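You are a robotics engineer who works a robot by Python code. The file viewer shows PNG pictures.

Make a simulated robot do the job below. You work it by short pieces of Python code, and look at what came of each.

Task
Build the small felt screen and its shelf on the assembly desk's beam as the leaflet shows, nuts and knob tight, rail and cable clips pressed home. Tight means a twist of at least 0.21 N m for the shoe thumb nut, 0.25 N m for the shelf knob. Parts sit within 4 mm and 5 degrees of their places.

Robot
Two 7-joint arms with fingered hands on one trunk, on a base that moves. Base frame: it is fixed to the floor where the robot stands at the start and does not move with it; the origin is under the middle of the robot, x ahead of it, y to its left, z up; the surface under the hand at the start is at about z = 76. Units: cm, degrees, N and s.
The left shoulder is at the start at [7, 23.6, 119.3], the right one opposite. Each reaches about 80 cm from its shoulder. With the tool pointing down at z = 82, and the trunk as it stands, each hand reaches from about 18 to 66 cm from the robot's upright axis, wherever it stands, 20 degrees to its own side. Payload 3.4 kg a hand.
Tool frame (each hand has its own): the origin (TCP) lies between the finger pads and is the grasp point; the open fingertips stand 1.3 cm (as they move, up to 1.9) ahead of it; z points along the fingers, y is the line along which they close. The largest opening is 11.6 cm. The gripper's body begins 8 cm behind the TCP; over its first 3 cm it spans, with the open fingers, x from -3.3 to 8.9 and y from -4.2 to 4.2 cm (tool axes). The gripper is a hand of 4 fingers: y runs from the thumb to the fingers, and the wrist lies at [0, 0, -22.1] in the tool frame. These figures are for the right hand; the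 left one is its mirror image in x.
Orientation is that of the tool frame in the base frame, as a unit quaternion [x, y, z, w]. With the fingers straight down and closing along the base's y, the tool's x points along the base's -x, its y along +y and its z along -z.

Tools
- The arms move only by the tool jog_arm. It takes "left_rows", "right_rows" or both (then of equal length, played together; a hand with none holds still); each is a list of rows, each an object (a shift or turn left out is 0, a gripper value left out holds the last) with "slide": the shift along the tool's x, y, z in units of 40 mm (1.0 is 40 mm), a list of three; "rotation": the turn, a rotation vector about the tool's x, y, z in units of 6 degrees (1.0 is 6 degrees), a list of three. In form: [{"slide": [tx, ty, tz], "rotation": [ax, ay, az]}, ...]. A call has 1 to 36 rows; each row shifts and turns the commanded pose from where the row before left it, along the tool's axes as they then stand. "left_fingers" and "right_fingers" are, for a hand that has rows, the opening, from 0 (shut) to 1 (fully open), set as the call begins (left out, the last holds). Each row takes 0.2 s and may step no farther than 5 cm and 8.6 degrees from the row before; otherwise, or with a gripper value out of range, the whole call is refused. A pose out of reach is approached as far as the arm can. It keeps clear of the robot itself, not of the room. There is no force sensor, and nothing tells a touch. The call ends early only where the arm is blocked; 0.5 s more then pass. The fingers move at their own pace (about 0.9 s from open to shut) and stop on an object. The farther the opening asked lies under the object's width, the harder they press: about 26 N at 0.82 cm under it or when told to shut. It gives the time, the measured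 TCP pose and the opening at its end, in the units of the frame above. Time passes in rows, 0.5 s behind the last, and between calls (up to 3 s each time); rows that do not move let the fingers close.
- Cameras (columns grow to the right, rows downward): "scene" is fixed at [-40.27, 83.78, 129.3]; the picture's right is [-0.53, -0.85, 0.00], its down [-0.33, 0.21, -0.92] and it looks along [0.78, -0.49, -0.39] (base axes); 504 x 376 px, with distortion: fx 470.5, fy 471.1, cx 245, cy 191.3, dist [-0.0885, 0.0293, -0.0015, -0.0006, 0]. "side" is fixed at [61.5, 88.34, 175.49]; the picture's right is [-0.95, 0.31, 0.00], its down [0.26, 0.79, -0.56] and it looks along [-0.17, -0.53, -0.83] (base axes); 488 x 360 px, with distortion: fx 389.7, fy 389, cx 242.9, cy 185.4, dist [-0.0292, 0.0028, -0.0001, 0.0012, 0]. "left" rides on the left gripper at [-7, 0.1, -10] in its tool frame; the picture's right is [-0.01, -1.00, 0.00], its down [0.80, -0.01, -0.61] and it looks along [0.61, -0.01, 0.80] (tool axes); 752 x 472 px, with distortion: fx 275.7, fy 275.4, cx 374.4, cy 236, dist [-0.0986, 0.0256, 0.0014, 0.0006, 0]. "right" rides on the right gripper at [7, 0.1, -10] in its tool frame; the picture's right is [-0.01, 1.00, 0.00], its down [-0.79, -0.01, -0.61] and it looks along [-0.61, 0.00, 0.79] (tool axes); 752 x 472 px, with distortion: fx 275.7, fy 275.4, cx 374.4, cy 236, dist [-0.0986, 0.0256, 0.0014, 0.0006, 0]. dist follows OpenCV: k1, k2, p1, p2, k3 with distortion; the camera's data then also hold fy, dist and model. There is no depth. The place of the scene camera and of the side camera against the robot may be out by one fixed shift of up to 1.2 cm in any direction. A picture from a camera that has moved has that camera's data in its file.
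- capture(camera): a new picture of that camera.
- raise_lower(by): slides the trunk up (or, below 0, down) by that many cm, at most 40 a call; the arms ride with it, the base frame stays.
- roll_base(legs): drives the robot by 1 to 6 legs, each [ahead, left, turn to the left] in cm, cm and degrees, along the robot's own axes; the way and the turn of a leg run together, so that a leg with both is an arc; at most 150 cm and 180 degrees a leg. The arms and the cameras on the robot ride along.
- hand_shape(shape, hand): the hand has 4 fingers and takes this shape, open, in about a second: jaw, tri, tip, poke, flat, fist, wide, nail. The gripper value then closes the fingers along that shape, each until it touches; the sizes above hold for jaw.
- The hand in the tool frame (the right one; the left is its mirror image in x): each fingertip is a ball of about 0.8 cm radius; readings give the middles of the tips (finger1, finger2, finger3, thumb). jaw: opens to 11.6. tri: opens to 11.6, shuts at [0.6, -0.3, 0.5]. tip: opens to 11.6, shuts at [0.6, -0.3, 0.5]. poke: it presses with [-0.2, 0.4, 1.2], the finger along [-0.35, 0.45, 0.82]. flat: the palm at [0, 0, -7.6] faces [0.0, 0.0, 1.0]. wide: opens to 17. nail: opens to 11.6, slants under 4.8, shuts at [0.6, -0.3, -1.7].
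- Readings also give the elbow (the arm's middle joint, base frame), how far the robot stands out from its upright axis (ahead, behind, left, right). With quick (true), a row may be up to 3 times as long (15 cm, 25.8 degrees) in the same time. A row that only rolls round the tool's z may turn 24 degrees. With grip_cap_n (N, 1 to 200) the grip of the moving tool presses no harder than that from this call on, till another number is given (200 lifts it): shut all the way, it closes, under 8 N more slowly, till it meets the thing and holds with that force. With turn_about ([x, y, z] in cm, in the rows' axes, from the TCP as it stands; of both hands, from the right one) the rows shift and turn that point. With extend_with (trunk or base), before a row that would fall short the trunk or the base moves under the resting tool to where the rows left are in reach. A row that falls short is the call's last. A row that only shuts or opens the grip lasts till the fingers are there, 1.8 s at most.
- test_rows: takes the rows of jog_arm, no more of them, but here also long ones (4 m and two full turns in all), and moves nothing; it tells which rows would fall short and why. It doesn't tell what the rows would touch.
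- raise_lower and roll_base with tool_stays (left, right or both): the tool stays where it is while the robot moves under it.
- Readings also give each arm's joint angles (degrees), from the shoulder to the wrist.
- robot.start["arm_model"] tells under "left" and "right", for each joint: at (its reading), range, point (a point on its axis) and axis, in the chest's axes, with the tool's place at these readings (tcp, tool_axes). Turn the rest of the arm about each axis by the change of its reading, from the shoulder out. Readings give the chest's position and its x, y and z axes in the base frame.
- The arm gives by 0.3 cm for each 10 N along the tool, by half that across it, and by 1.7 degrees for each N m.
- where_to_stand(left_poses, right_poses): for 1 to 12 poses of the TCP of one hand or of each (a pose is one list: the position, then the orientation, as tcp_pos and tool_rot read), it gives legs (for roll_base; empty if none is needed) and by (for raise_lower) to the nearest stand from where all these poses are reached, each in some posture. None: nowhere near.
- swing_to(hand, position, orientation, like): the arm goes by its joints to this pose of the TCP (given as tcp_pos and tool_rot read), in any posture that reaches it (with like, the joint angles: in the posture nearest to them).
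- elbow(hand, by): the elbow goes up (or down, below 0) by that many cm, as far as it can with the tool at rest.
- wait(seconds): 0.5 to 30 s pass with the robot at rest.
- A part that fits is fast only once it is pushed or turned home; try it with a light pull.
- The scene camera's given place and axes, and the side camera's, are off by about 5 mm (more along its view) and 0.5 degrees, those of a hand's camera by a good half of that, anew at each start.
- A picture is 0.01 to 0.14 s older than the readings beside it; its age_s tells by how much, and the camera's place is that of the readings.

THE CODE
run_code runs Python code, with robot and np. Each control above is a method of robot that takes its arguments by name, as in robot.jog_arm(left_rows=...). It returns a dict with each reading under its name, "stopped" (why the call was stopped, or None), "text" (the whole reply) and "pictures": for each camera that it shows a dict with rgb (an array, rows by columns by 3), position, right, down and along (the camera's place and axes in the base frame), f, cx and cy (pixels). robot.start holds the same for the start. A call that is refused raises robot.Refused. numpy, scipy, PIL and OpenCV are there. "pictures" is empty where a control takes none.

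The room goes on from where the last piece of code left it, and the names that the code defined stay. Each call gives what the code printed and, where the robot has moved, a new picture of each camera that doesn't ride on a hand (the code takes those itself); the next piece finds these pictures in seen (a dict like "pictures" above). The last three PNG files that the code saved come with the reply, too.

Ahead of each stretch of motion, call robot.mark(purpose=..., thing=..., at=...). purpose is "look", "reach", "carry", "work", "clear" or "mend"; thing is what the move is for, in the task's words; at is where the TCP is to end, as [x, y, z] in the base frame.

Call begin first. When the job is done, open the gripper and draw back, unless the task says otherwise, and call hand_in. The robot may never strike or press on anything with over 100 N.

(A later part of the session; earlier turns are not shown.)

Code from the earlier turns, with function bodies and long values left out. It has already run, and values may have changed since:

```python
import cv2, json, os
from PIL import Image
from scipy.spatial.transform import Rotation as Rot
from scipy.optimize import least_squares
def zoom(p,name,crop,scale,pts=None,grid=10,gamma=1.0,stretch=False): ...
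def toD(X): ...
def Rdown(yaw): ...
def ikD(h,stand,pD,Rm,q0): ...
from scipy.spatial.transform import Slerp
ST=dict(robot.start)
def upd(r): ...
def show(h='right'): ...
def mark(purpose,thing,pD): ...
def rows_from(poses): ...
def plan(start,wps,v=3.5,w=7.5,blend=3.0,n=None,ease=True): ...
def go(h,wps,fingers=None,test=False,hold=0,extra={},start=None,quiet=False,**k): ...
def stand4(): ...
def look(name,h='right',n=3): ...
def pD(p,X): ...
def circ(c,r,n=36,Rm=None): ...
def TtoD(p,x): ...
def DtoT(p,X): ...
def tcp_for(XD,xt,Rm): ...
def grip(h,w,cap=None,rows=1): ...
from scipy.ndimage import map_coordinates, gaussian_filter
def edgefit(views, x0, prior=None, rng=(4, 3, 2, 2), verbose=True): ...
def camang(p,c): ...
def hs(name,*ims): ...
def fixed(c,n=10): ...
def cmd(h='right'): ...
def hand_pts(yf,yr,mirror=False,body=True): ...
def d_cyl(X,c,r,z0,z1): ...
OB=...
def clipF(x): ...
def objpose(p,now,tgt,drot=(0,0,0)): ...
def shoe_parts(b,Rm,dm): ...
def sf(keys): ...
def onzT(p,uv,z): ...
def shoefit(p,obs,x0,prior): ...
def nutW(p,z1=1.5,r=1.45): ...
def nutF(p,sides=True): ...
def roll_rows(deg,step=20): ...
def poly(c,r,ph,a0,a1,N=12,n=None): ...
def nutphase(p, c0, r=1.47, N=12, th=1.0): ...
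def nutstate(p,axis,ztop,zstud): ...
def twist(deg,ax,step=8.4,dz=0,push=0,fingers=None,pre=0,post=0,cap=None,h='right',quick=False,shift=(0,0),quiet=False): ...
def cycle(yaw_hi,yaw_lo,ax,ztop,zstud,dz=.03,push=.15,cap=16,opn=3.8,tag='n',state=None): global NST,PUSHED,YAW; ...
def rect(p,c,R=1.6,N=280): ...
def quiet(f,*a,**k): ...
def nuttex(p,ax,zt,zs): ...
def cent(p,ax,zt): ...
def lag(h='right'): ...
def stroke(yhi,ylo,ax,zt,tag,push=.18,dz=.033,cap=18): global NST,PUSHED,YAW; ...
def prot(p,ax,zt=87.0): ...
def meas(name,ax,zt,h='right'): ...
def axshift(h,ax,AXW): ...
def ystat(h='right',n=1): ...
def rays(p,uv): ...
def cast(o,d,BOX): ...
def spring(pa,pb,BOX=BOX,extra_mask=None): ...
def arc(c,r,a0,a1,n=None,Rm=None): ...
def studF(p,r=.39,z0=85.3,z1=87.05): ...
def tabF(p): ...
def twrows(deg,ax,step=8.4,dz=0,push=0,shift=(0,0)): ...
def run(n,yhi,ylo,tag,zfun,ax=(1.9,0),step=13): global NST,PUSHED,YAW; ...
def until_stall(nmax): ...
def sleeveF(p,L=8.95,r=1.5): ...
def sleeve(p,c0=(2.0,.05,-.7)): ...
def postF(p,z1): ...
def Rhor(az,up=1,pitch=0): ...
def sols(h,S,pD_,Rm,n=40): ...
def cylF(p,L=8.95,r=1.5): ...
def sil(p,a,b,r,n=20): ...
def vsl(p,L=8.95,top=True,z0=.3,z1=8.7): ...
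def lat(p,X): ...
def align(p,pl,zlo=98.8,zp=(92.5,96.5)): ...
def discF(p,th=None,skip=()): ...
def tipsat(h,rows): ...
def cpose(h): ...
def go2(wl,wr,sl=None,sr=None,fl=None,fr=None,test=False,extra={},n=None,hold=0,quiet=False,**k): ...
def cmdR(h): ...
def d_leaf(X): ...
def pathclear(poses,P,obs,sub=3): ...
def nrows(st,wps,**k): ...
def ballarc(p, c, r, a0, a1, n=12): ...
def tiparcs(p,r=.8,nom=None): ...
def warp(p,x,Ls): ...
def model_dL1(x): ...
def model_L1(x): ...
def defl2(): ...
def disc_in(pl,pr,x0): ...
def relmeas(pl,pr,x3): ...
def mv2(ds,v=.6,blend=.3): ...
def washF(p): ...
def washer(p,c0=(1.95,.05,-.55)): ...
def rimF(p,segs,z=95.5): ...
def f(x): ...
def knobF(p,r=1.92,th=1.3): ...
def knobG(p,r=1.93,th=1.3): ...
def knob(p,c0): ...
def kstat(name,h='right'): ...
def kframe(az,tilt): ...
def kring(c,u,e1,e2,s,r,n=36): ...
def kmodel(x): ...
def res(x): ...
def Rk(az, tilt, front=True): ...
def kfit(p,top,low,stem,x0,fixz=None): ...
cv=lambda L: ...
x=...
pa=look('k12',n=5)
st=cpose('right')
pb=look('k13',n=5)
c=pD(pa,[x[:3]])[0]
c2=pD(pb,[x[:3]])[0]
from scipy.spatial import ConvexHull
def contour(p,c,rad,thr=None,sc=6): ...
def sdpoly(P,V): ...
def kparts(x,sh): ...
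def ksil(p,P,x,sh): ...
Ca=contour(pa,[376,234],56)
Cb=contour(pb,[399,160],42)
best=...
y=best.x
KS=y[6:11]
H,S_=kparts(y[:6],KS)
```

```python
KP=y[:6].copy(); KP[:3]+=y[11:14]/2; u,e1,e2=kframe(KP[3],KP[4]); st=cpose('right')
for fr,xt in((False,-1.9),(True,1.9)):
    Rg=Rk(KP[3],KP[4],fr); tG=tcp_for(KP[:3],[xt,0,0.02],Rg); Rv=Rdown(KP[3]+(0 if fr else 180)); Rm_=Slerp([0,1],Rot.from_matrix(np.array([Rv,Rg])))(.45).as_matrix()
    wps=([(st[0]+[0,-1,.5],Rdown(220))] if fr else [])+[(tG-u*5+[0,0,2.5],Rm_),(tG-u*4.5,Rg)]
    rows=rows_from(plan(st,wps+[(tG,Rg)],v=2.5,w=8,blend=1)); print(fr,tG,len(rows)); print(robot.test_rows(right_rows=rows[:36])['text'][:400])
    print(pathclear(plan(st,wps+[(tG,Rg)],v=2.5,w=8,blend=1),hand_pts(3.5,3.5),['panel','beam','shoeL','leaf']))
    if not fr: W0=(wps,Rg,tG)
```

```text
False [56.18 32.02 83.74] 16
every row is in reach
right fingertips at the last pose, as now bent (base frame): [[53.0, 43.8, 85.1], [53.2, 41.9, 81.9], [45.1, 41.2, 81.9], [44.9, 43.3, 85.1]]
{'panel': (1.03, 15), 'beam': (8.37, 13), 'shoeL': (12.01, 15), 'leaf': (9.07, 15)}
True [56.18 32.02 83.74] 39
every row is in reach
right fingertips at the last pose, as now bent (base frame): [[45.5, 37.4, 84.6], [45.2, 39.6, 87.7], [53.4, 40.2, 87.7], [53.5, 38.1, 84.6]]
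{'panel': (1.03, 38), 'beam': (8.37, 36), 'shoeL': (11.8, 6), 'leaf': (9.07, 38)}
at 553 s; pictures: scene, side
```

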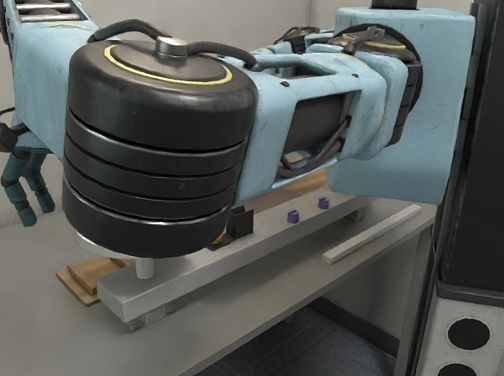

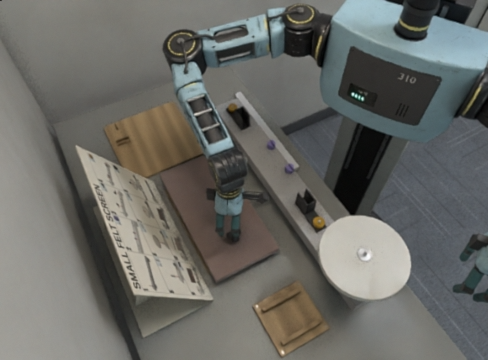

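```python
wps,Rg,tG=W0; wps=[wps[0],(tG-u*4.5,Rg),(tG-u*2.5,Rg)]
mark('reach','knob',tG)
go('right',wps,start=st,v=2.2,w=7.5,blend=1,fingers=5.3/11.6)
p=look('k14',n=4); c=pD(p,[KP[:3]+u*1.0])[0]
def hullpts(p,V,angs):
    uv=pD(p,V); h=ConvexHull(uv).vertices; P=uv[h]; X=V[h]; c=uv.mean(0); out=[]
    A=P-c; B=np.roll(A,-1,0); XB=np.roll(X,-1,0)
    for a in np.radians(angs):
        d=np.array([np.cos(a),-np.sin(a)]); ca=d[0]*A[:,1]-d[1]*A[:,0]; cb=d[0]*B[:,1]-d[1]*B[:,0]; i=np.where((ca<=0)&(cb>0))[0][0]; t=ca[i]/(ca[i]-cb[i]); out.append(X[i]*(1-t)+XB[i]*t)
    return np.array(out)
def knobS(p,segs,stem=()):
    def f(x):
        H,S_=kparts(x,KS); return [hullpts(p,H,np.linspace(a,b,max(4,int((b-a)/4)))) for a,b in segs]+[hullpts(p,S_,np.linspace(a,b,12)) for a,b in stem]
    return f
xk=edgefit([(p,knobS(p,[(110,430)]))],KP,prior=[.3,.3,.05,2,1,3],rng=(4,3,2,1.5)); print(DtoT(p,xk[:3]),np.degrees(np.arccos(kframe(xk[3],xk[4])[0]@toD(p['tool'][1][:,2]))))
zoom(p,'n.png',(290,150,460,320),5,grid=0,gamma=.55,pts=pD(p,np.vstack(knobS(p,[(110,430)])(xk))));
```

```text
right t 557.3 pD [55.92 29.85 85.26] rpy [  0.32  56.79 -96.28] w 5.24 q [24.7, 80.1, -63.9, 114.8, -47.1, 12.2, -167.9] elbow [ 42.45 -11.78 113.54] chest z 119.68
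fit [55.725, 31.566, 82.193, 54.565, 42.291, -13.923] sd [0.021, 0.034, 0.036, 1.786, 1.976, 1.731] med px 0.38
[-1.64 -0.4   2.98] 25.9879550622544
at 557 s; pictures: scene, side, n.png
```

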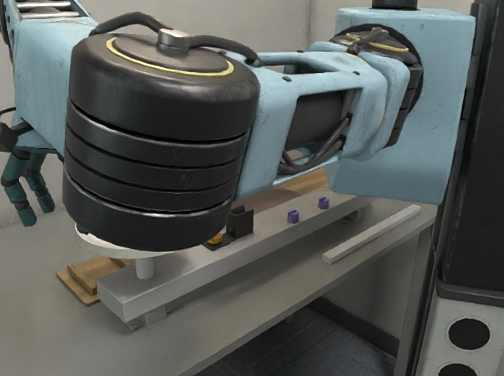

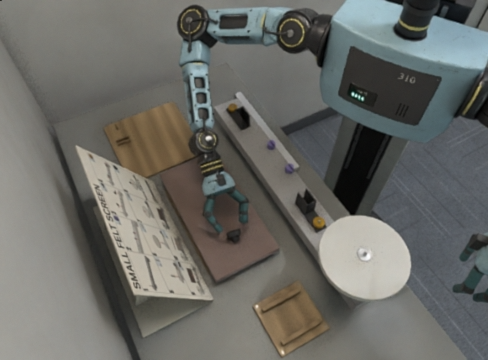

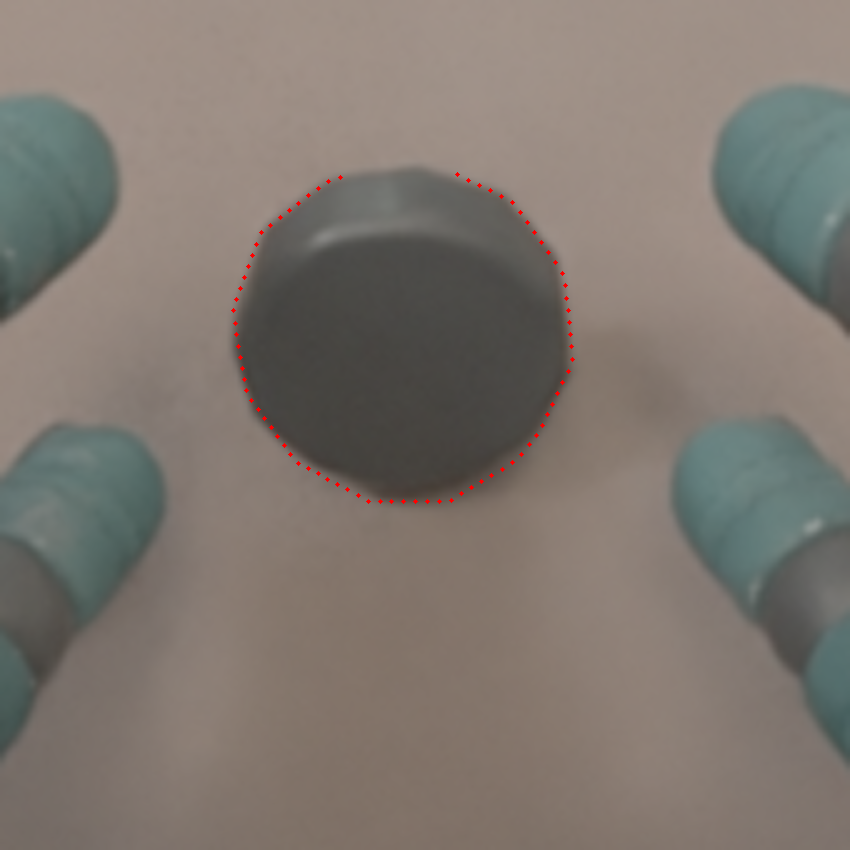

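```python
def ktrans(p,segs,x0,ori,prior=(.3,.3,.05),rng=(4,3,2,1.5)):
    g=knobS(p,segs); x=edgefit([(p,lambda x:g(np.r_[x,ori]))],x0,prior=list(prior),rng=rng); return x,g(np.r_[x,ori])
xk,pts=ktrans(p,[(0,356)],KP[:3],KP[3:6]); print(DtoT(p,xk),'predicted',DtoT(p,KP[:3]),p['tool'][0],cmd('right'))
H,S_=kparts(np.r_[xk,KP[3:6]],KS)
zoom(p,'n.png',(320,170,425,265),8,grid=0,gamma=.55,pts=pD(p,np.vstack([H])));
```

```text
fit [55.934, 31.36, 82.104] sd [0.005, 0.012, 0.024] med px 0.14
[-1.81 -0.16  2.88] predicted [-1.96  0.    2.59] [55.93 29.94 85.2 ] [55.98 29.9  85.12]
at 557 s; pictures: scene, side, n.png
```

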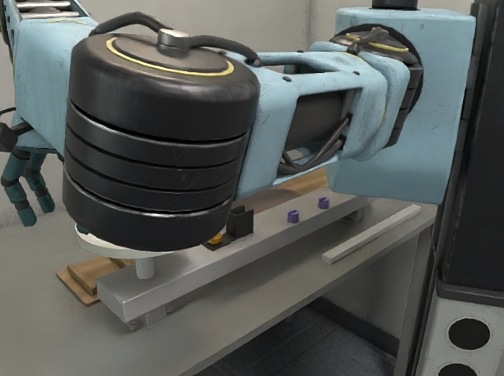

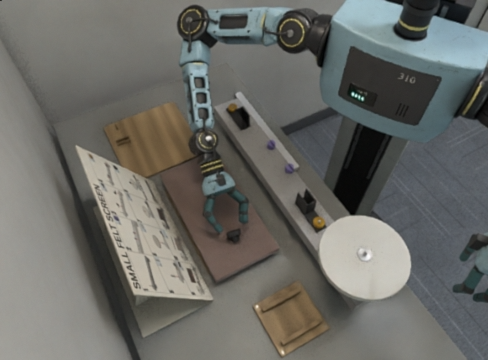

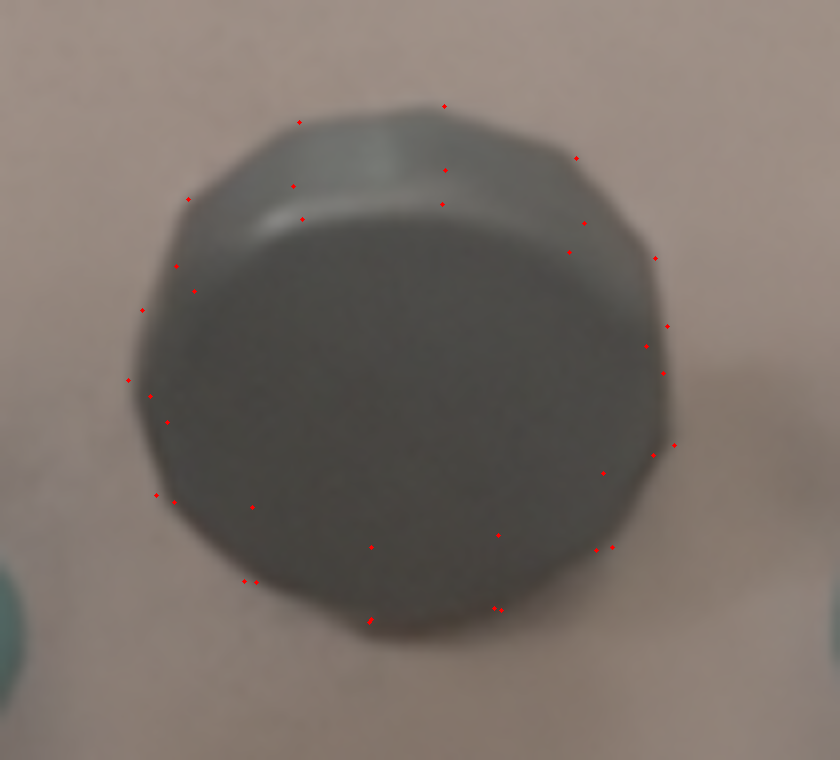

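```python
import inspect
names=['Rdown','Rhor','Rk','Rtool','tcp','cmd','cmdR','cpose','show','yawtilt','lag','ystat','tcp_for','mark','go','go2','mv2','defl2','plan','rows_from','grip','twist','twrows','swing','upd','stand4','leg_to','ikD','sols','fkD','look','fixed','zoom','hs','pD','zD','TtoD','DtoT','tri','circ','arc','sil','edgefit','camang','spring','rimF','kframe','kparts','knobS','ktrans','contour','hand_pts','clear','pathclear','d_box','d_cyl','quiet','finger_pts']
show()
```

```text
Rdown (yaw)
Rhor (az, up=1, pitch=0)
Rk (az, tilt, front=True)
Rtool (yaw, beta=0, gamma=0)
tcp (h)
cmd (h='right')
cmdR (h)
cpose (h)
show (h='right')
yawtilt (Rm)
lag (h='right')
ystat (h='right', n=1)
tcp_for (XD, xt, Rm)
mark (purpose, thing, pD)
go2 (wl, wr, sl=None, sr=None, fl=None, fr=None, test=False, extra={}, n=None, hold=0, quiet=False, **k)
mv2 (ds, v=0.6, blend=0.3)
defl2 ()
plan (start, wps, v=3.5, w=7.5, blend=3.0, n=None, ease=True)
rows_from (poses)
grip (h, w, cap=None, rows=1)
twist (deg, ax, step=8.4, dz=0, push=0, fingers=None, pre=0, post=0, cap=None, h='right', quick=False, shift=(0, 0), quiet=False)
twrows (deg, ax, step=8.4, dz=0, push=0, shift=(0, 0))
swing (h, pD, Rm, like)
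upd (r)
stand4 ()
leg_to (a, l, hd)
ikD (h, stand, pD, Rm, q0)
sols (h, S, pD_, Rm, n=40)
fkD (h, q)
look (name, h='right', n=3)
fixed (c, n=10)
zoom (p, name, crop, scale, pts=None, grid=10, gamma=1.0, stretch=False)
hs (name, *ims)
pD (p, X)
zD (p, uv, z)
TtoD (p, x)
DtoT (p, X)
tri (*obs)
circ (c, r, n=36, Rm=None)
arc (c, r, a0, a1, n=None, Rm=None)
sil (p, a, b, r, n=20)
edgefit (views, x0, prior=None, rng=(4, 3, 2, 2), verbose=True)
camang (p, c)
spring (pa, pb, BOX=[([22, -38.6, 72], [92, 88, 76.1]), ([32, -10.4, 80.7], [40.7, 63.3, 84.75]), ([34.88, -1.75, 84.75], [37.72, 2.75, 90.05]), ([34.9, 33, 84.75], [37.75, 37.4, 90.05]), ([46.9, 2.6, 78], [65.7, 40.55, 79.6]), ([48.9, -28, 76], [74.9, -1, 76.5]), ([25.9, -19.7, 76], [28.2, 18.8, 77.2]), ([-200, -200, -10], [200, 200, 0]), ([-200, -60, 0], [200, -47, 250]), ([94, -200, 0], [99, 200, 250]), ([43.3, 46.4, 78], [63.3, 66.4, 79.8])], extra_mask=None)
rimF (p, segs, z=95.5)
kframe (az, tilt)
kparts (x, sh)
knobS (p, segs, stem=())
ktrans (p, segs, x0, ori, prior=(0.3, 0.3, 0.05), rng=(4, 3, 2, 1.5))
contour (p, c, rad, thr=None, sc=6)
hand_pts (yf, yr, mirror=False, body=True)
clear (t, Rm, P, obs)
pathclear (poses, P, obs, sub=3)
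d_box (X, lo, hi)
d_cyl (X, c, r, z0, z1)
quiet (f, *a, **k)
finger_pts (x, sg, yt, zt=0.5)
right t 557.3 pD [55.92 29.85 85.26] rpy [  0.32  56.79 -96.28] w 5.24 q [24.7, 80.1, -63.9, 114.8, -47.1, 12.2, -167.9] elbow [ 42.45 -11.78 113.54] chest z 119.68
at 557 s; pictures: none, as the robot has not moved
```

```python
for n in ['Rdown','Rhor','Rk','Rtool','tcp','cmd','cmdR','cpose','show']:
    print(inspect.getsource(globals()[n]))
p=look('kpre.png'); 
Image.fromarray(np.hstack([fixed('scene')['rgb'][:360],fixed('side')['rgb']])).resize((1984,720),Image.BICUBIC).save('fx.png')
print(cpose('right'))
```

```text
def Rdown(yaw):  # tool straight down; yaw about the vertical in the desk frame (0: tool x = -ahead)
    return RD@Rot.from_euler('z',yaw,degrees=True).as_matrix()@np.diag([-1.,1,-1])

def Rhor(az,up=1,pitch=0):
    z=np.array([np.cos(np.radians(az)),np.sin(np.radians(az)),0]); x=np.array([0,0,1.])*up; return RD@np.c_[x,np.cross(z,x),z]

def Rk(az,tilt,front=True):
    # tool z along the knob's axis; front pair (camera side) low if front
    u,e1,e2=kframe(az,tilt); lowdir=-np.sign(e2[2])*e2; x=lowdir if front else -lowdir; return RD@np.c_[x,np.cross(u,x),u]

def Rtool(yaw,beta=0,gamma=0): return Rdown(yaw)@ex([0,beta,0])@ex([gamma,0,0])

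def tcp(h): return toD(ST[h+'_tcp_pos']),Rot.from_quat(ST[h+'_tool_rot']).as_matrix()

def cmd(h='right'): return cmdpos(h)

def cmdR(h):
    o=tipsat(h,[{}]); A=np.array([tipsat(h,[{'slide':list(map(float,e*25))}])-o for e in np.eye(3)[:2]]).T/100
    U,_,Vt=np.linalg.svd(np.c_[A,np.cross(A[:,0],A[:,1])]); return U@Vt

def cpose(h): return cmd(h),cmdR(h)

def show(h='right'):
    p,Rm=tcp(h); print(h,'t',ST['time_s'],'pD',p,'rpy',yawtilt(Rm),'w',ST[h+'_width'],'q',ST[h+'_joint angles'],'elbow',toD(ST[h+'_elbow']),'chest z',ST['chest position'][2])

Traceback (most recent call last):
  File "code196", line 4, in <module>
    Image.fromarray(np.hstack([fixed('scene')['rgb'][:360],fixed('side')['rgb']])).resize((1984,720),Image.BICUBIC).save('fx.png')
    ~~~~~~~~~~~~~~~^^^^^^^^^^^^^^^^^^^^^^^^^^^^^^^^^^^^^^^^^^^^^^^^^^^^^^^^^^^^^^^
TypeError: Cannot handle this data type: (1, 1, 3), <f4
at 557 s; pictures: none, as the robot has not moved
```

```python
p=look('kpre.png'); 
u8=lambda a:np.clip(a,0,255).astype(np.uint8)
Image.fromarray(u8(np.hstack([fixed('scene')['rgb'][:360],fixed('side')['rgb']]))).resize((1984,720),Image.BICUBIC).save('fx.png')
print(cpose('right'))
```

```text
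(array([55.98, 29.9 , 85.12]), array([[-0.04,  1.  , -0.07],
       [ 0.54,  0.08,  0.84],
       [ 0.84,  0.  , -0.54]]))
at 557 s; pictures: scene, side, fx.png
```

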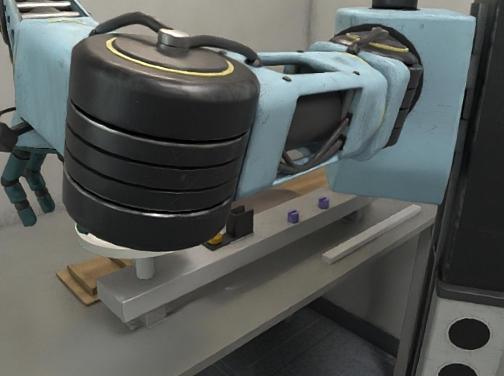

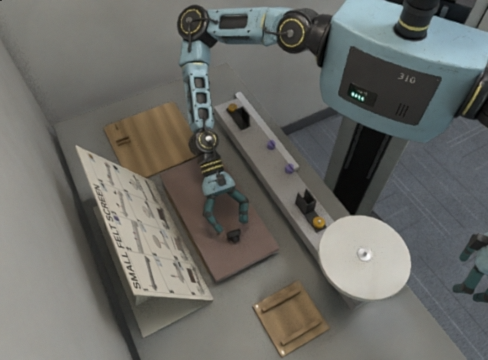

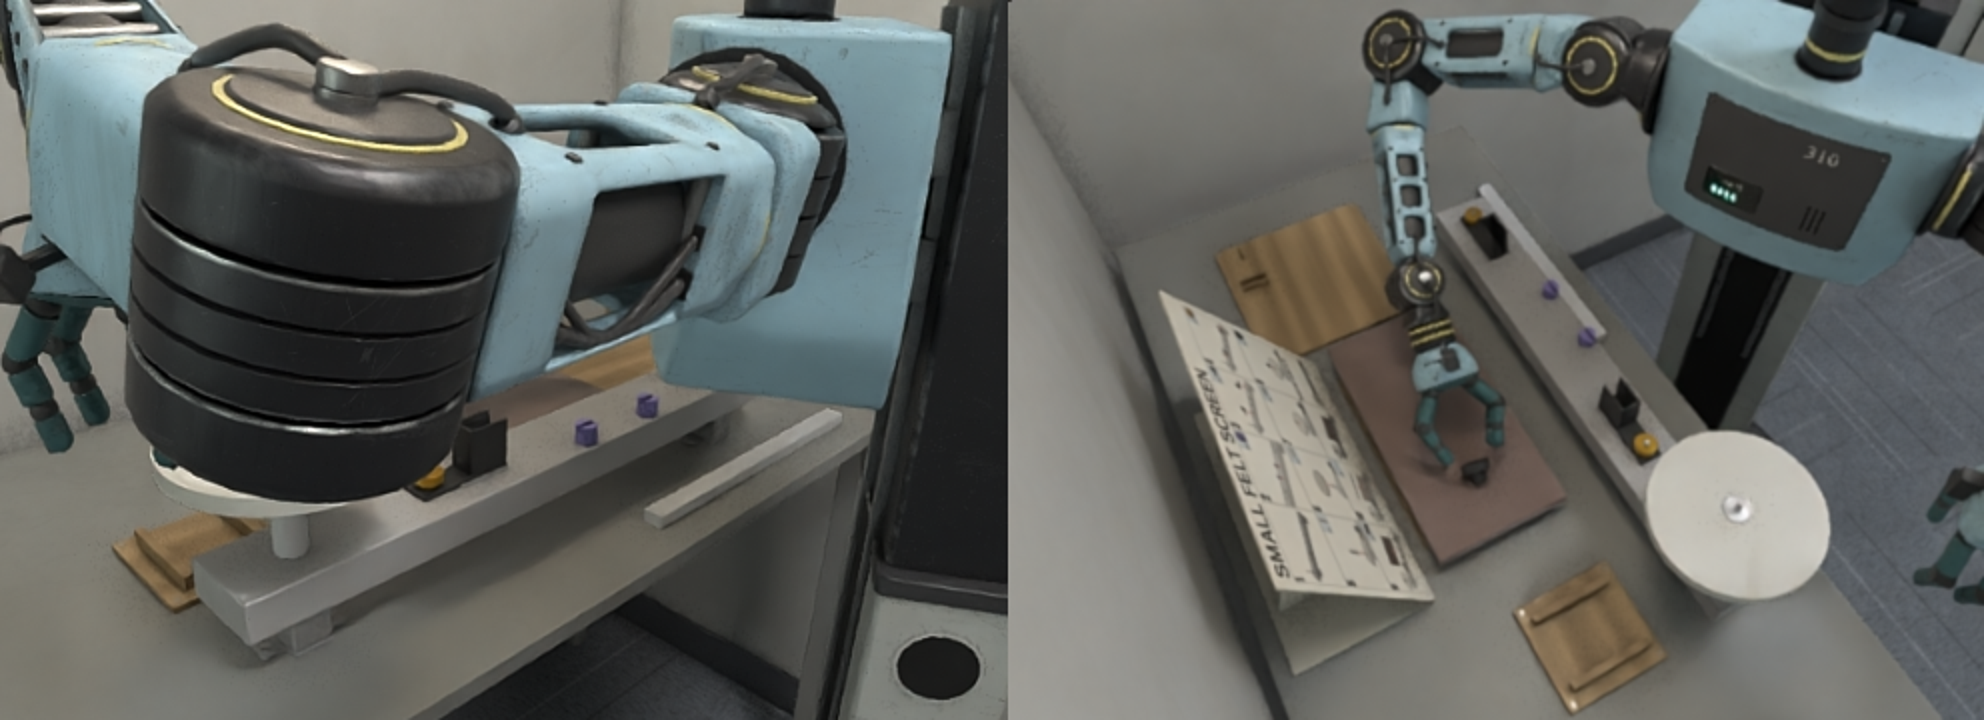

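```python
H,S_=kparts(KP,KS)
uv=pD(p,np.vstack([H,S_])); c=uv.mean(0); print(c)
hs('a.png',zoom(p,None,(0,0,752,472),1.3,grid=0),zoom(p,None,(c[0]-60,c[1]-60,c[0]+60,c[1]+60),5,pts=uv,gamma=.6))
print(ST['right_fingertips'])
```

```text
[372.88 215.18]
[[1.92, 3.47, 0.51], [-1.91, 3.41, 0.58], [-1.87, -3.43, 0.54], [1.96, -3.48, 0.52]]
at 557 s; pictures: a.png
```

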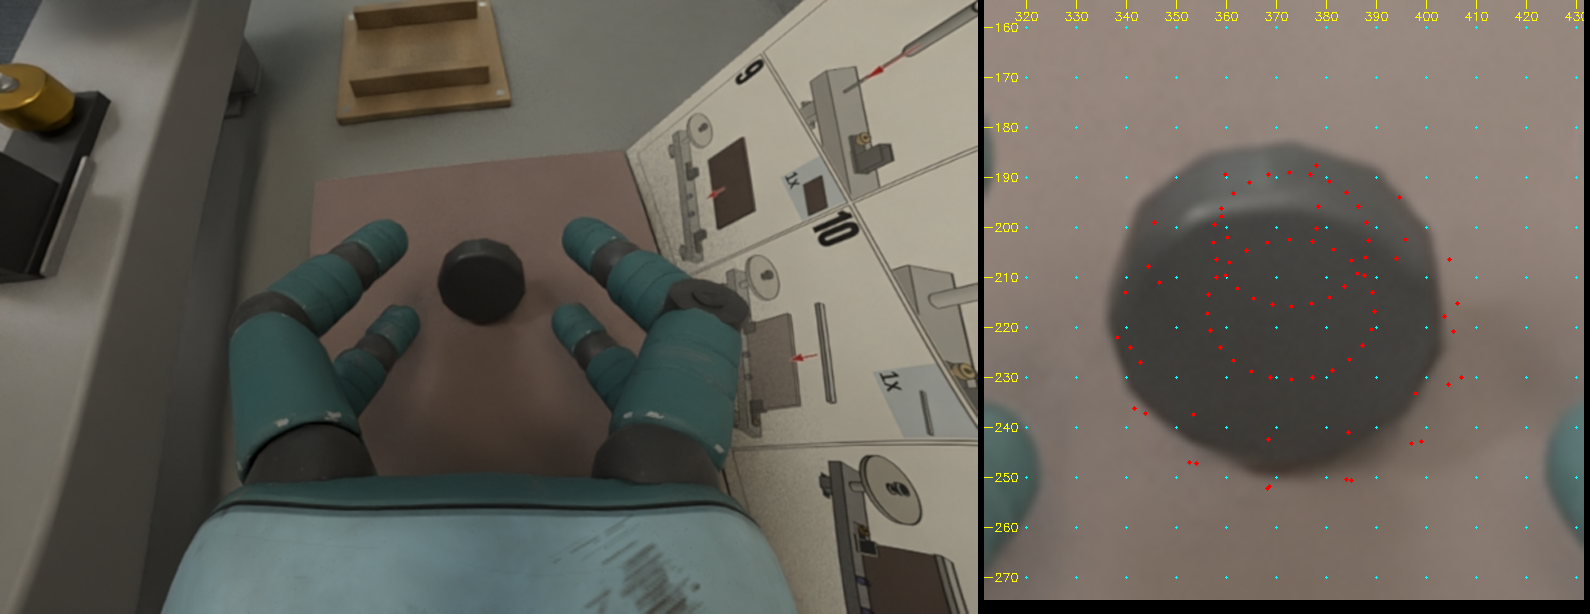

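```python
s=cpose('right'); d=toD(s[1]@np.array([0.05,-0.13,2.72])); tgt=s[0]+d; print(tgt)
mark('reach','shelf knob',tgt)
go('right',[(tgt,s[1])],start=s,v=.8)
p=look('kin'); 
x,cs=ktrans(p,[(0,355)],KP[:3]+[0,.3,0],KP[3:6],prior=(.3,.3,.03))
print('tool',DtoT(p,x)); uv=pD(p,np.vstack(cs)); c=uv.mean(0)
hs('a.png',zoom(p,None,(c[0]-130,c[1]-110,c[0]+130,c[1]+110),4,pts=uv,gamma=.6))
print(ST['right_fingertips'])
```

```text
[56.12 32.21 83.68]
right t 558.8 pD [56.03 32.2  83.75] rpy [  0.25  56.75 -96.42] w 5.24 q [25.8, 74.0, -64.8, 111.4, -60.9, 11.8, -156.0] elbow [ 42.84 -10.36 111.24] chest z 119.8
fit [55.915, 31.299, 82.193] sd [0.006, 0.011, 0.026] med px 0.39
tool [-1.77 -0.02  0.02]
[[1.92, 3.47, 0.51], [-1.91, 3.41, 0.58], [-1.87, -3.43, 0.54], [1.96, -3.48, 0.52]]
at 559 s; pictures: scene, side, a.png
```

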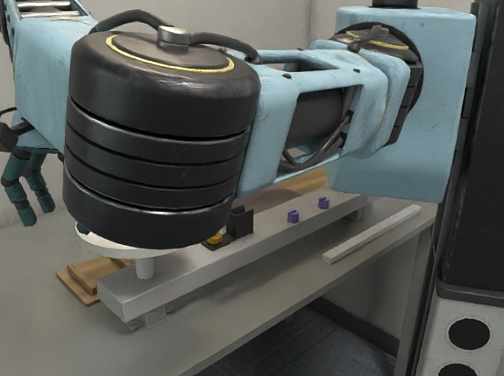

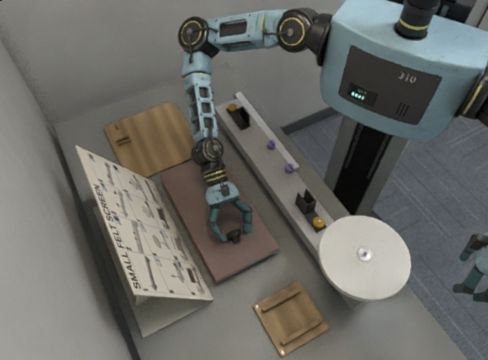

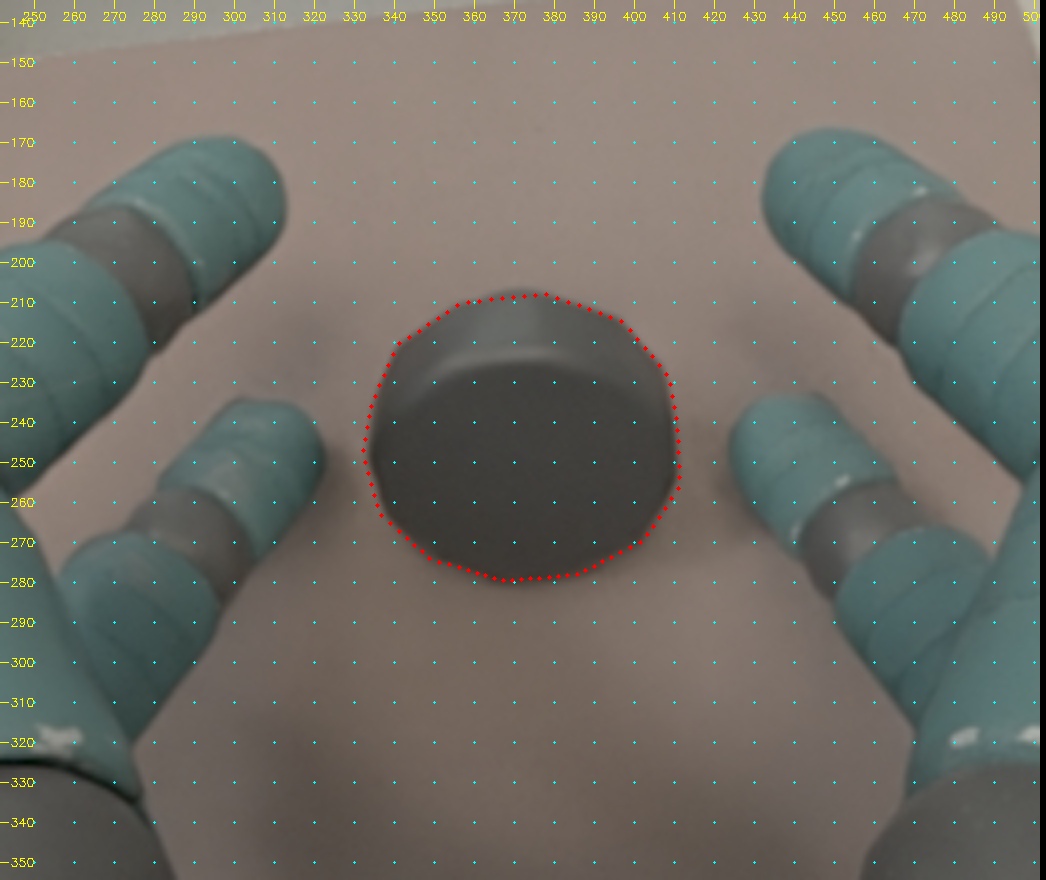

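```python
r=upd(robot.jog_arm(right_rows=[{'slide':[0.07/4,0,0]}]+[{}]*7,right_fingers=0.0,grip_cap_n=16)); show(); print(ST['right_fingertips'])
p=look('kgr'); 
x,cs=ktrans(p,[(40,140),(220,320)],x,KP[3:6],prior=(.3,.3,.03))
print('tool',DtoT(p,x)); uv=pD(p,np.vstack(cs)); c=uv.mean(0)
hs('a.png',zoom(p,None,(c[0]-130,c[1]-110,c[0]+130,c[1]+110),4,pts=uv,gamma=.6))
```

```text
right t 565.3 pD [56.2  32.18 83.71] rpy [  0.25  56.75 -96.42] w 1.0 q [26.3, 73.9, -65.2, 111.4, -61.6, 11.7, -155.2] elbow [ 42.95 -10.25 111.32] chest z 119.8
[[1.96, 0.62, 0.41], [-1.87, 2.4, 0.43], [-1.84, -2.43, 0.42], [1.88, -0.37, 0.28]]
fit [55.961, 31.162, 82.525] sd [0.01, 0.011, 0.031] med px 0.28
tool [-1.64  0.   -0.21]
at 567 s; pictures: scene, side, a.png
```

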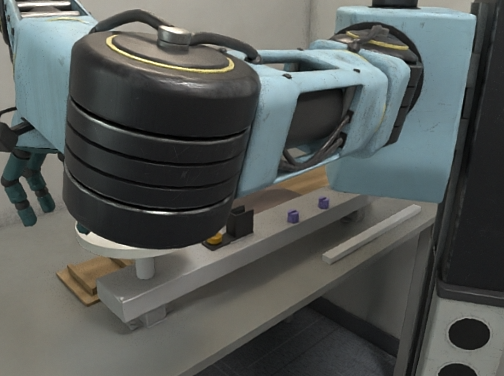

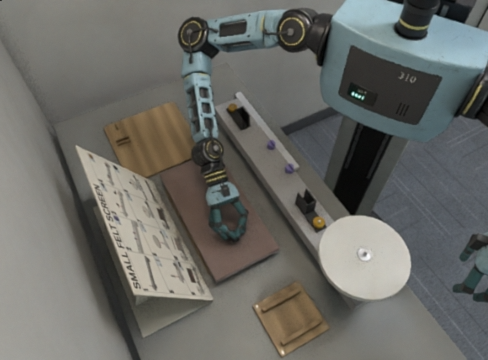

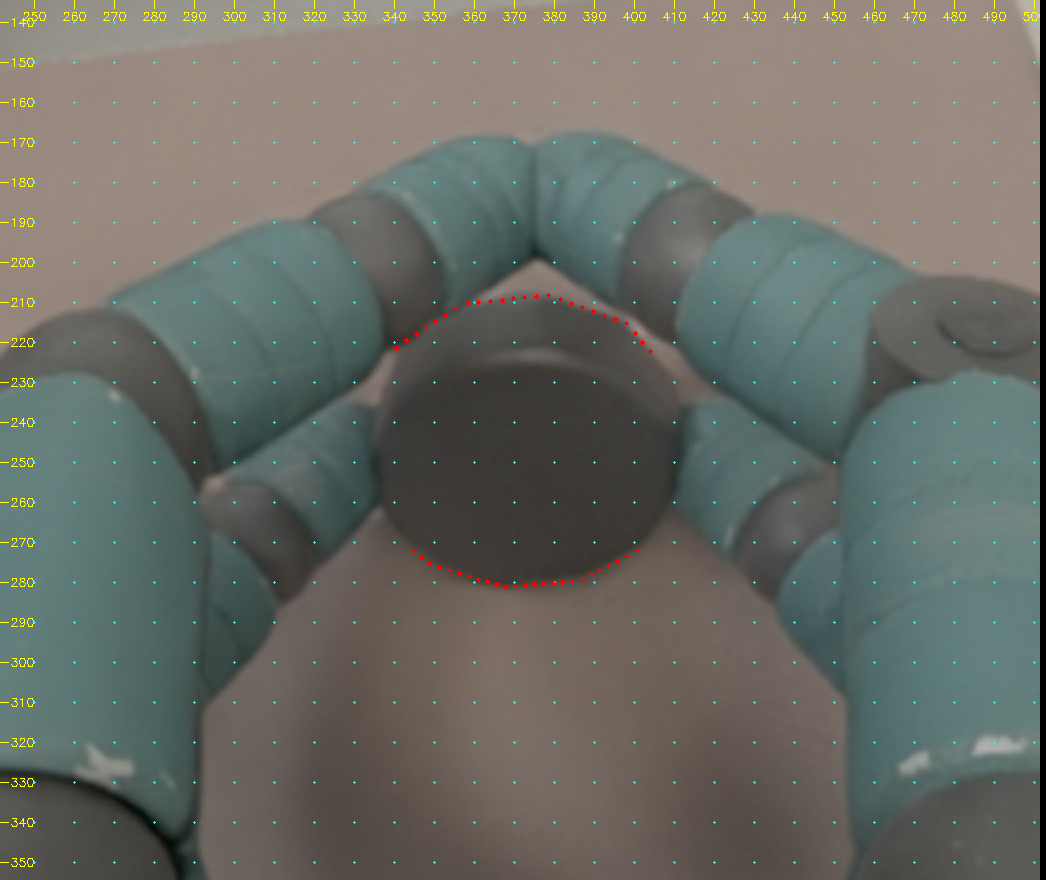

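```python
XK=np.array([-1.85,0,0.0]); POST=np.array([36.27,56.40,97.0])
s=cpose('right')
YAW=360
Rp=Rdown(YAW); tp=tcp_for(POST+[0,0,2.84+.9],XK,Rp); print(tp)
sl_=Slerp([0,1],Rot.from_matrix(np.array([s[1],Rp])))
wps=[(s[0]+[0,0,4],s[1]),(np.array([49,41,100.5]),sl_(.55).as_matrix()),(tp+[1,-1.5,2.8],Rp),(tp,Rp)]
ps=plan(s,wps,v=2.6,w=7); print(len(ps))
P=hand_pts(.5,2.41); P=np.vstack([P,[[-1.85,0,.6,2.1],[-1.85,0,2.2,1.1]]])
OB['shelf']=lambda X:d_cyl(X,POST[:2],10,93.8,95.4)
print(pathclear(ps,P,['beam','shoeL','shelf','panel','leaf']))
go('right',wps,start=s,v=2.6,w=7,test=True)
q=np.array(ST['right_joint angles'])
for t_,R_ in ps[::3]+[ps[-1]]:
    q,e,el=ikD('right',stand4(),t_,R_,q); print(np.round(t_,1),np.round(q),round(e,2),el)
```

```text
[ 34.42  56.4  100.74]
22
{'beam': (9.11, 0), 'shoeL': (11.17, 6), 'shelf': (2.04, 20), 'panel': (0.23, 0), 'leaf': (9.72, 0)}
every row is in reach
right fingertips at the last pose, as now bent (base frame): [[21.1, 62.2, 100.4], [24.5, 64.7, 100.4], [25.4, 59.9, 100.4], [21.3, 61.2, 100.5]]
[56.1 32.3 83.7] [  27.   72.  -66.  110.  -62.   13. -154.] 0.0 [ 42.88 -10.28 110.77]
[55.6 32.8 88.5] [  35.   77.  -67.  117.  -76.   18. -137.] 0.0 [ 43.17 -11.02 113.26]
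[53.2 35.8 92.9] [  47.   71.  -65.  120.  -88.   40. -132.] 0.0 [ 45.37  -8.68 113.11]
[50.7 38.9 97.4] [  61.   60.  -66.  119.  -90.   62. -135.] 0.0 [ 48.77  -3.6  113.09]
[ 47.4  42.6 100.8] [  73.   44.  -69.  114.  -90.   79. -138.] 0.0 [ 51.73   4.27 114.61]
[ 42.1  48.  102. ] [  82.   23.  -75.  104.  -91.   89. -141.] 0.0 [ 51.8   14.48 116.95]
[ 36.8  53.5 103.2] [  89.    1.  -80.   86.  -91.   97. -151.] 0.0 [ 47.66  24.32 119.96]
[ 34.4  56.4 100.7] [  89.   -9.  -83.   77.  -93.   97. -155.] 0.0 [ 44.69  27.9  119.56]
[ 34.4  56.4 100.7] [  89.   -9.  -83.   77.  -93.   97. -155.] 0.0 [ 44.69  27.9  119.56]
at 571 s; pictures: scene, side
```

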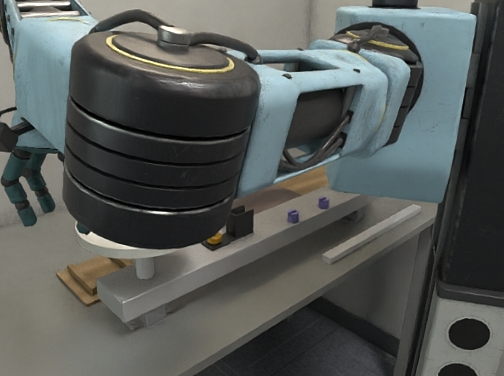

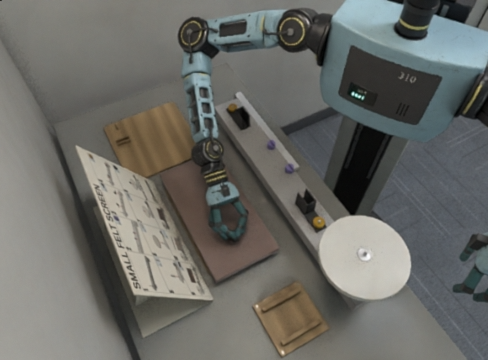

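```python
pL0=look('Lpost','left',n=8)
mark('carry','shelf knob',tp)
go('right',wps,start=s,v=2.6,w=7)
print(ST['right_fingertips'])
pR=look('kov',n=6); pL=look('Lkov','left',n=8)
c=pD(pL,POST+[0,0,1])[0]; print(c)
hs('a.png',zoom(pL0,None,(c[0]-50,c[1]-60,c[0]+50,c[1]+40),8,gamma=.7),zoom(pL,None,(c[0]-50,c[1]-60,c[0]+50,c[1]+40),8,gamma=.6))
zoom(pR,'b.png',(0,0,752,472),2,grid=0,gamma=.8);
```

```text
right t 582.6 pD [ 34.31  56.46 100.69] rpy [-0.23  0.02 -0.07] w 0.97 q [87.6, -8.0, -82.1, 79.6, -93.9, 97.8, -152.8] elbow [ 45.03  27.99 119.09] chest z 119.8
[[1.96, 0.62, 0.41], [-1.87, 2.4, 0.43], [-1.84, -2.43, 0.42], [1.88, -0.37, 0.28]]
[369.61 332.86]
at 590 s; pictures: scene, side, a.png, b.png
```

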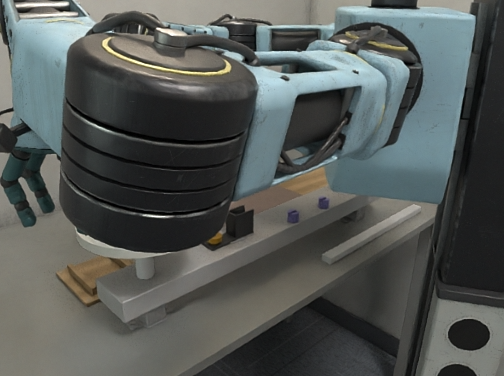

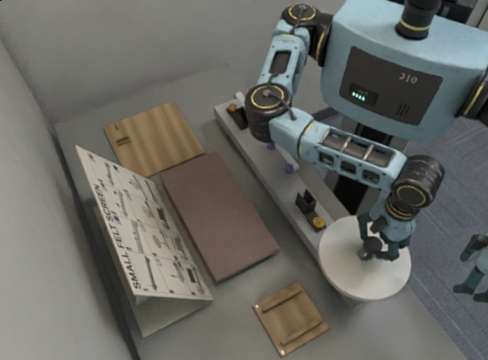

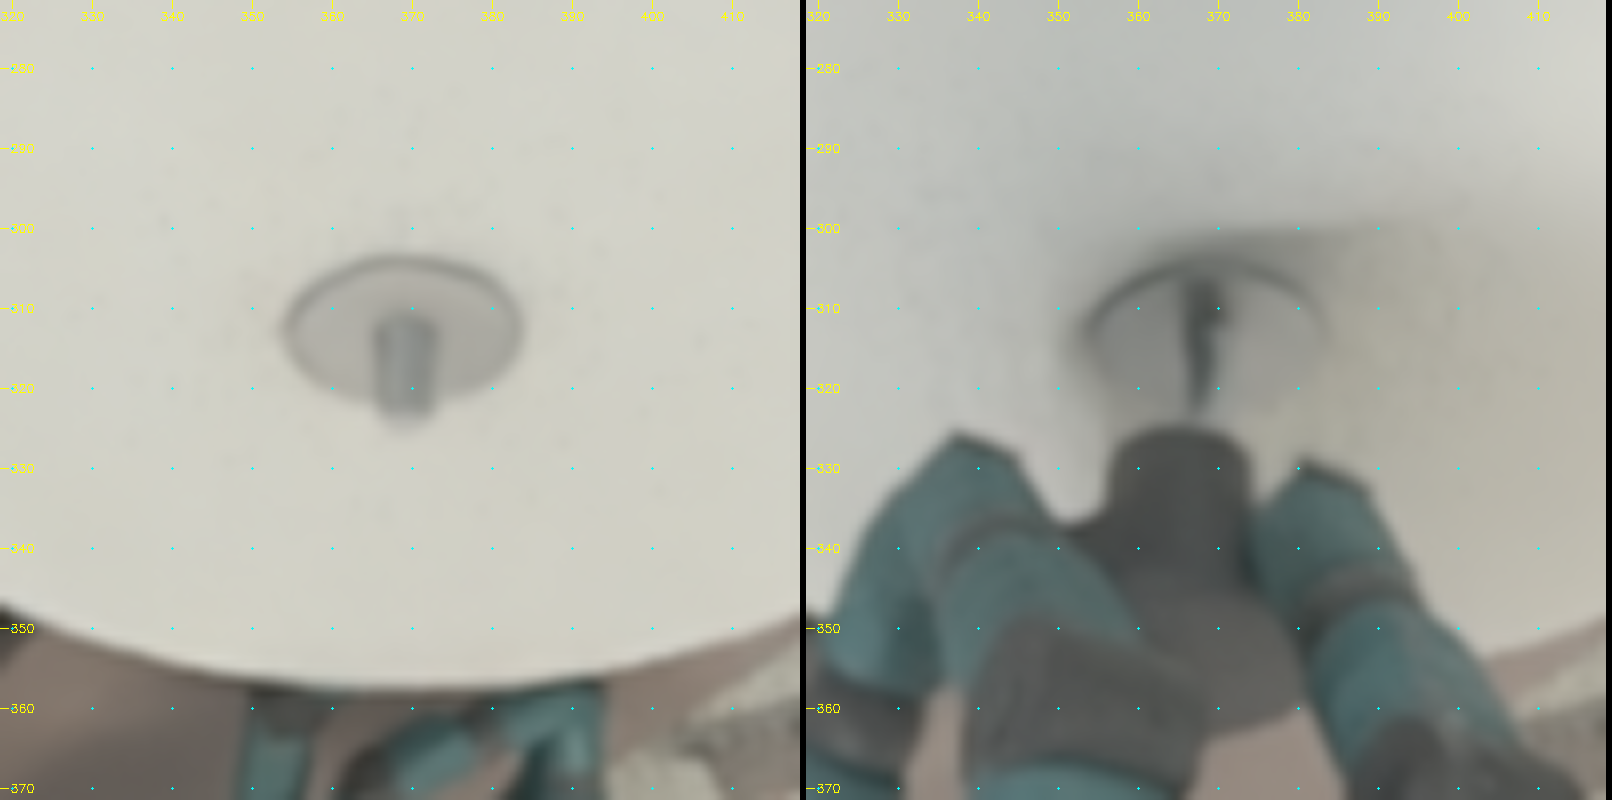

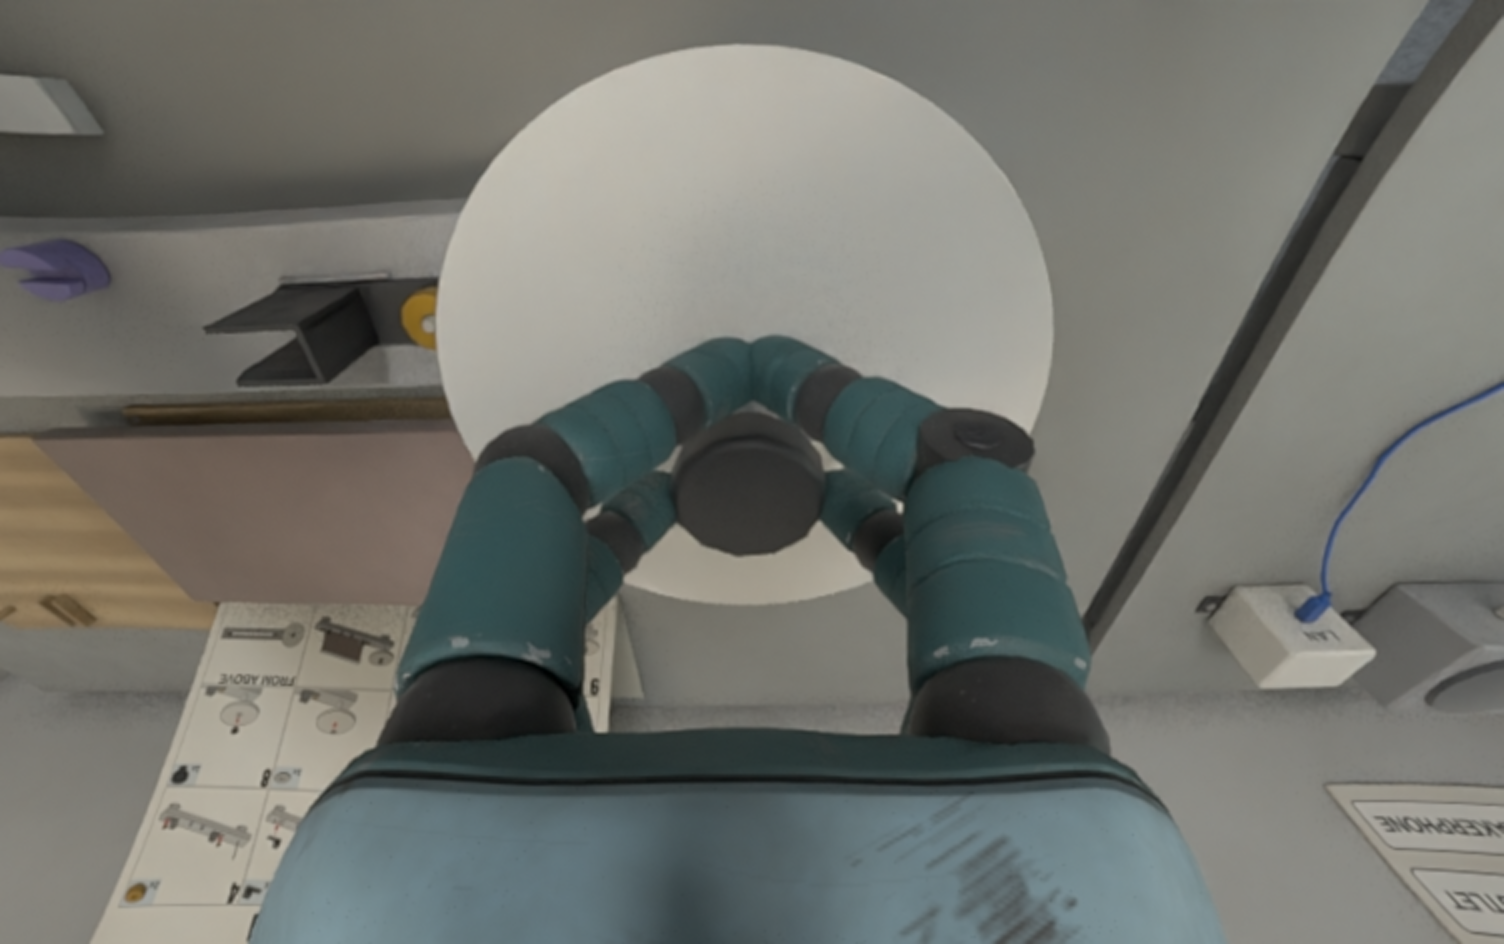

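```python
a0=camang(pR,POST); print(a0)
segs=[(a0-95,a0+95),(a0+155,a0+205)]
xr=edgefit([(pR,rimF(pR,segs))],[36.27,56.4,95.4],prior=[1,1,.3],rng=(6,4,3,2))
a1=camang(pL0,POST); print(a1)
xl=edgefit([(pL0,rimF(pL0,[(a1+100,a1+260)]))],[36.27,56.4,95.4],prior=[1,1,.3],rng=(5,4,3,2))
# post + washer in left reference picture
def postF(p):
    return lambda x:sil(p,[x[0],x[1],x[2]+.45],[x[0],x[1],x[2]+1.2],x[3],10)
xp=edgefit([(pL0,postF(pL0))],[36.27,56.4,95.4,.4],prior=[.3,.3,.001,.1],rng=(2,2,1.5))
xw=edgefit([(pL0,lambda x:[arc([x[0],x[1],95.6],x[2],a1+60,a1+150,12),arc([x[0],x[1],95.6],x[2],a1+210,a1+300,12)])],[36.27,56.4,1.6],prior=[.3,.3,.2],rng=(2,2,1.5))
# has the left camera moved between both pictures?
xl2=edgefit([(pL,rimF(pL,[(a1+100,a1+135),(a1+205,a1+260)]))],xl,prior=[1,1,.001],rng=(3,2))
xl1=edgefit([(pL0,rimF(pL0,[(a1+100,a1+135),(a1+205,a1+260)]))],xl,prior=[1,1,.001],rng=(3,2))
tips=TtoD(pR,np.array(ST['right_fingertips']))
uv=pD(pL,np.vstack([circ(t,.05,6) for t in tips]+[TtoD(pR,[[x_+dx,y_+np.sign(y_)*.1,z_+.95] for dx in(-.45,0,.45)]) for x_,y_,z_ in ST['right_fingertips']]))
hs('a.png',zoom(pL0,None,(c[0]-150,c[1]-90,c[0]+150,c[1]+50),3,pts=pD(pL0,np.vstack(rimF(pL0,[(0,360)])(xl)+postF(pL0)(xp))),grid=0),zoom(pL,None,(c[0]-55,c[1]-40,c[0]+45,c[1]+50),8,gamma=.6,pts=uv))
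cr=pD(pR,TtoD(pR,XK))[0]
zoom(pR,'b.png',(cr[0]-60,cr[1]-60,cr[0]+60,cr[1]+50),9,gamma=.55);
```

```text
178.78397040346516
fit [36.224, 56.313, 95.392] sd [0.005, 0.007, 0.008] med px 0.12
123.67375662159705
fit [36.283, 56.219, 95.363] sd [0.094, 0.143, 0.081] med px 0.08
fit [36.208, 56.365, 95.4, 0.431] sd [0.168, 0.254, 0.001, 0.012] med px 0.11
fit [36.146, 56.407, 1.712] sd [0.018, 0.024, 0.011] med px 0.03
fit [36.299, 56.181, 95.363] sd [0.018, 0.02, 0.001] med px 0.11
fit [36.269, 56.23, 95.363] sd [0.017, 0.02, 0.001] med px 0.12
at 590 s; pictures: a.png, b.png
```

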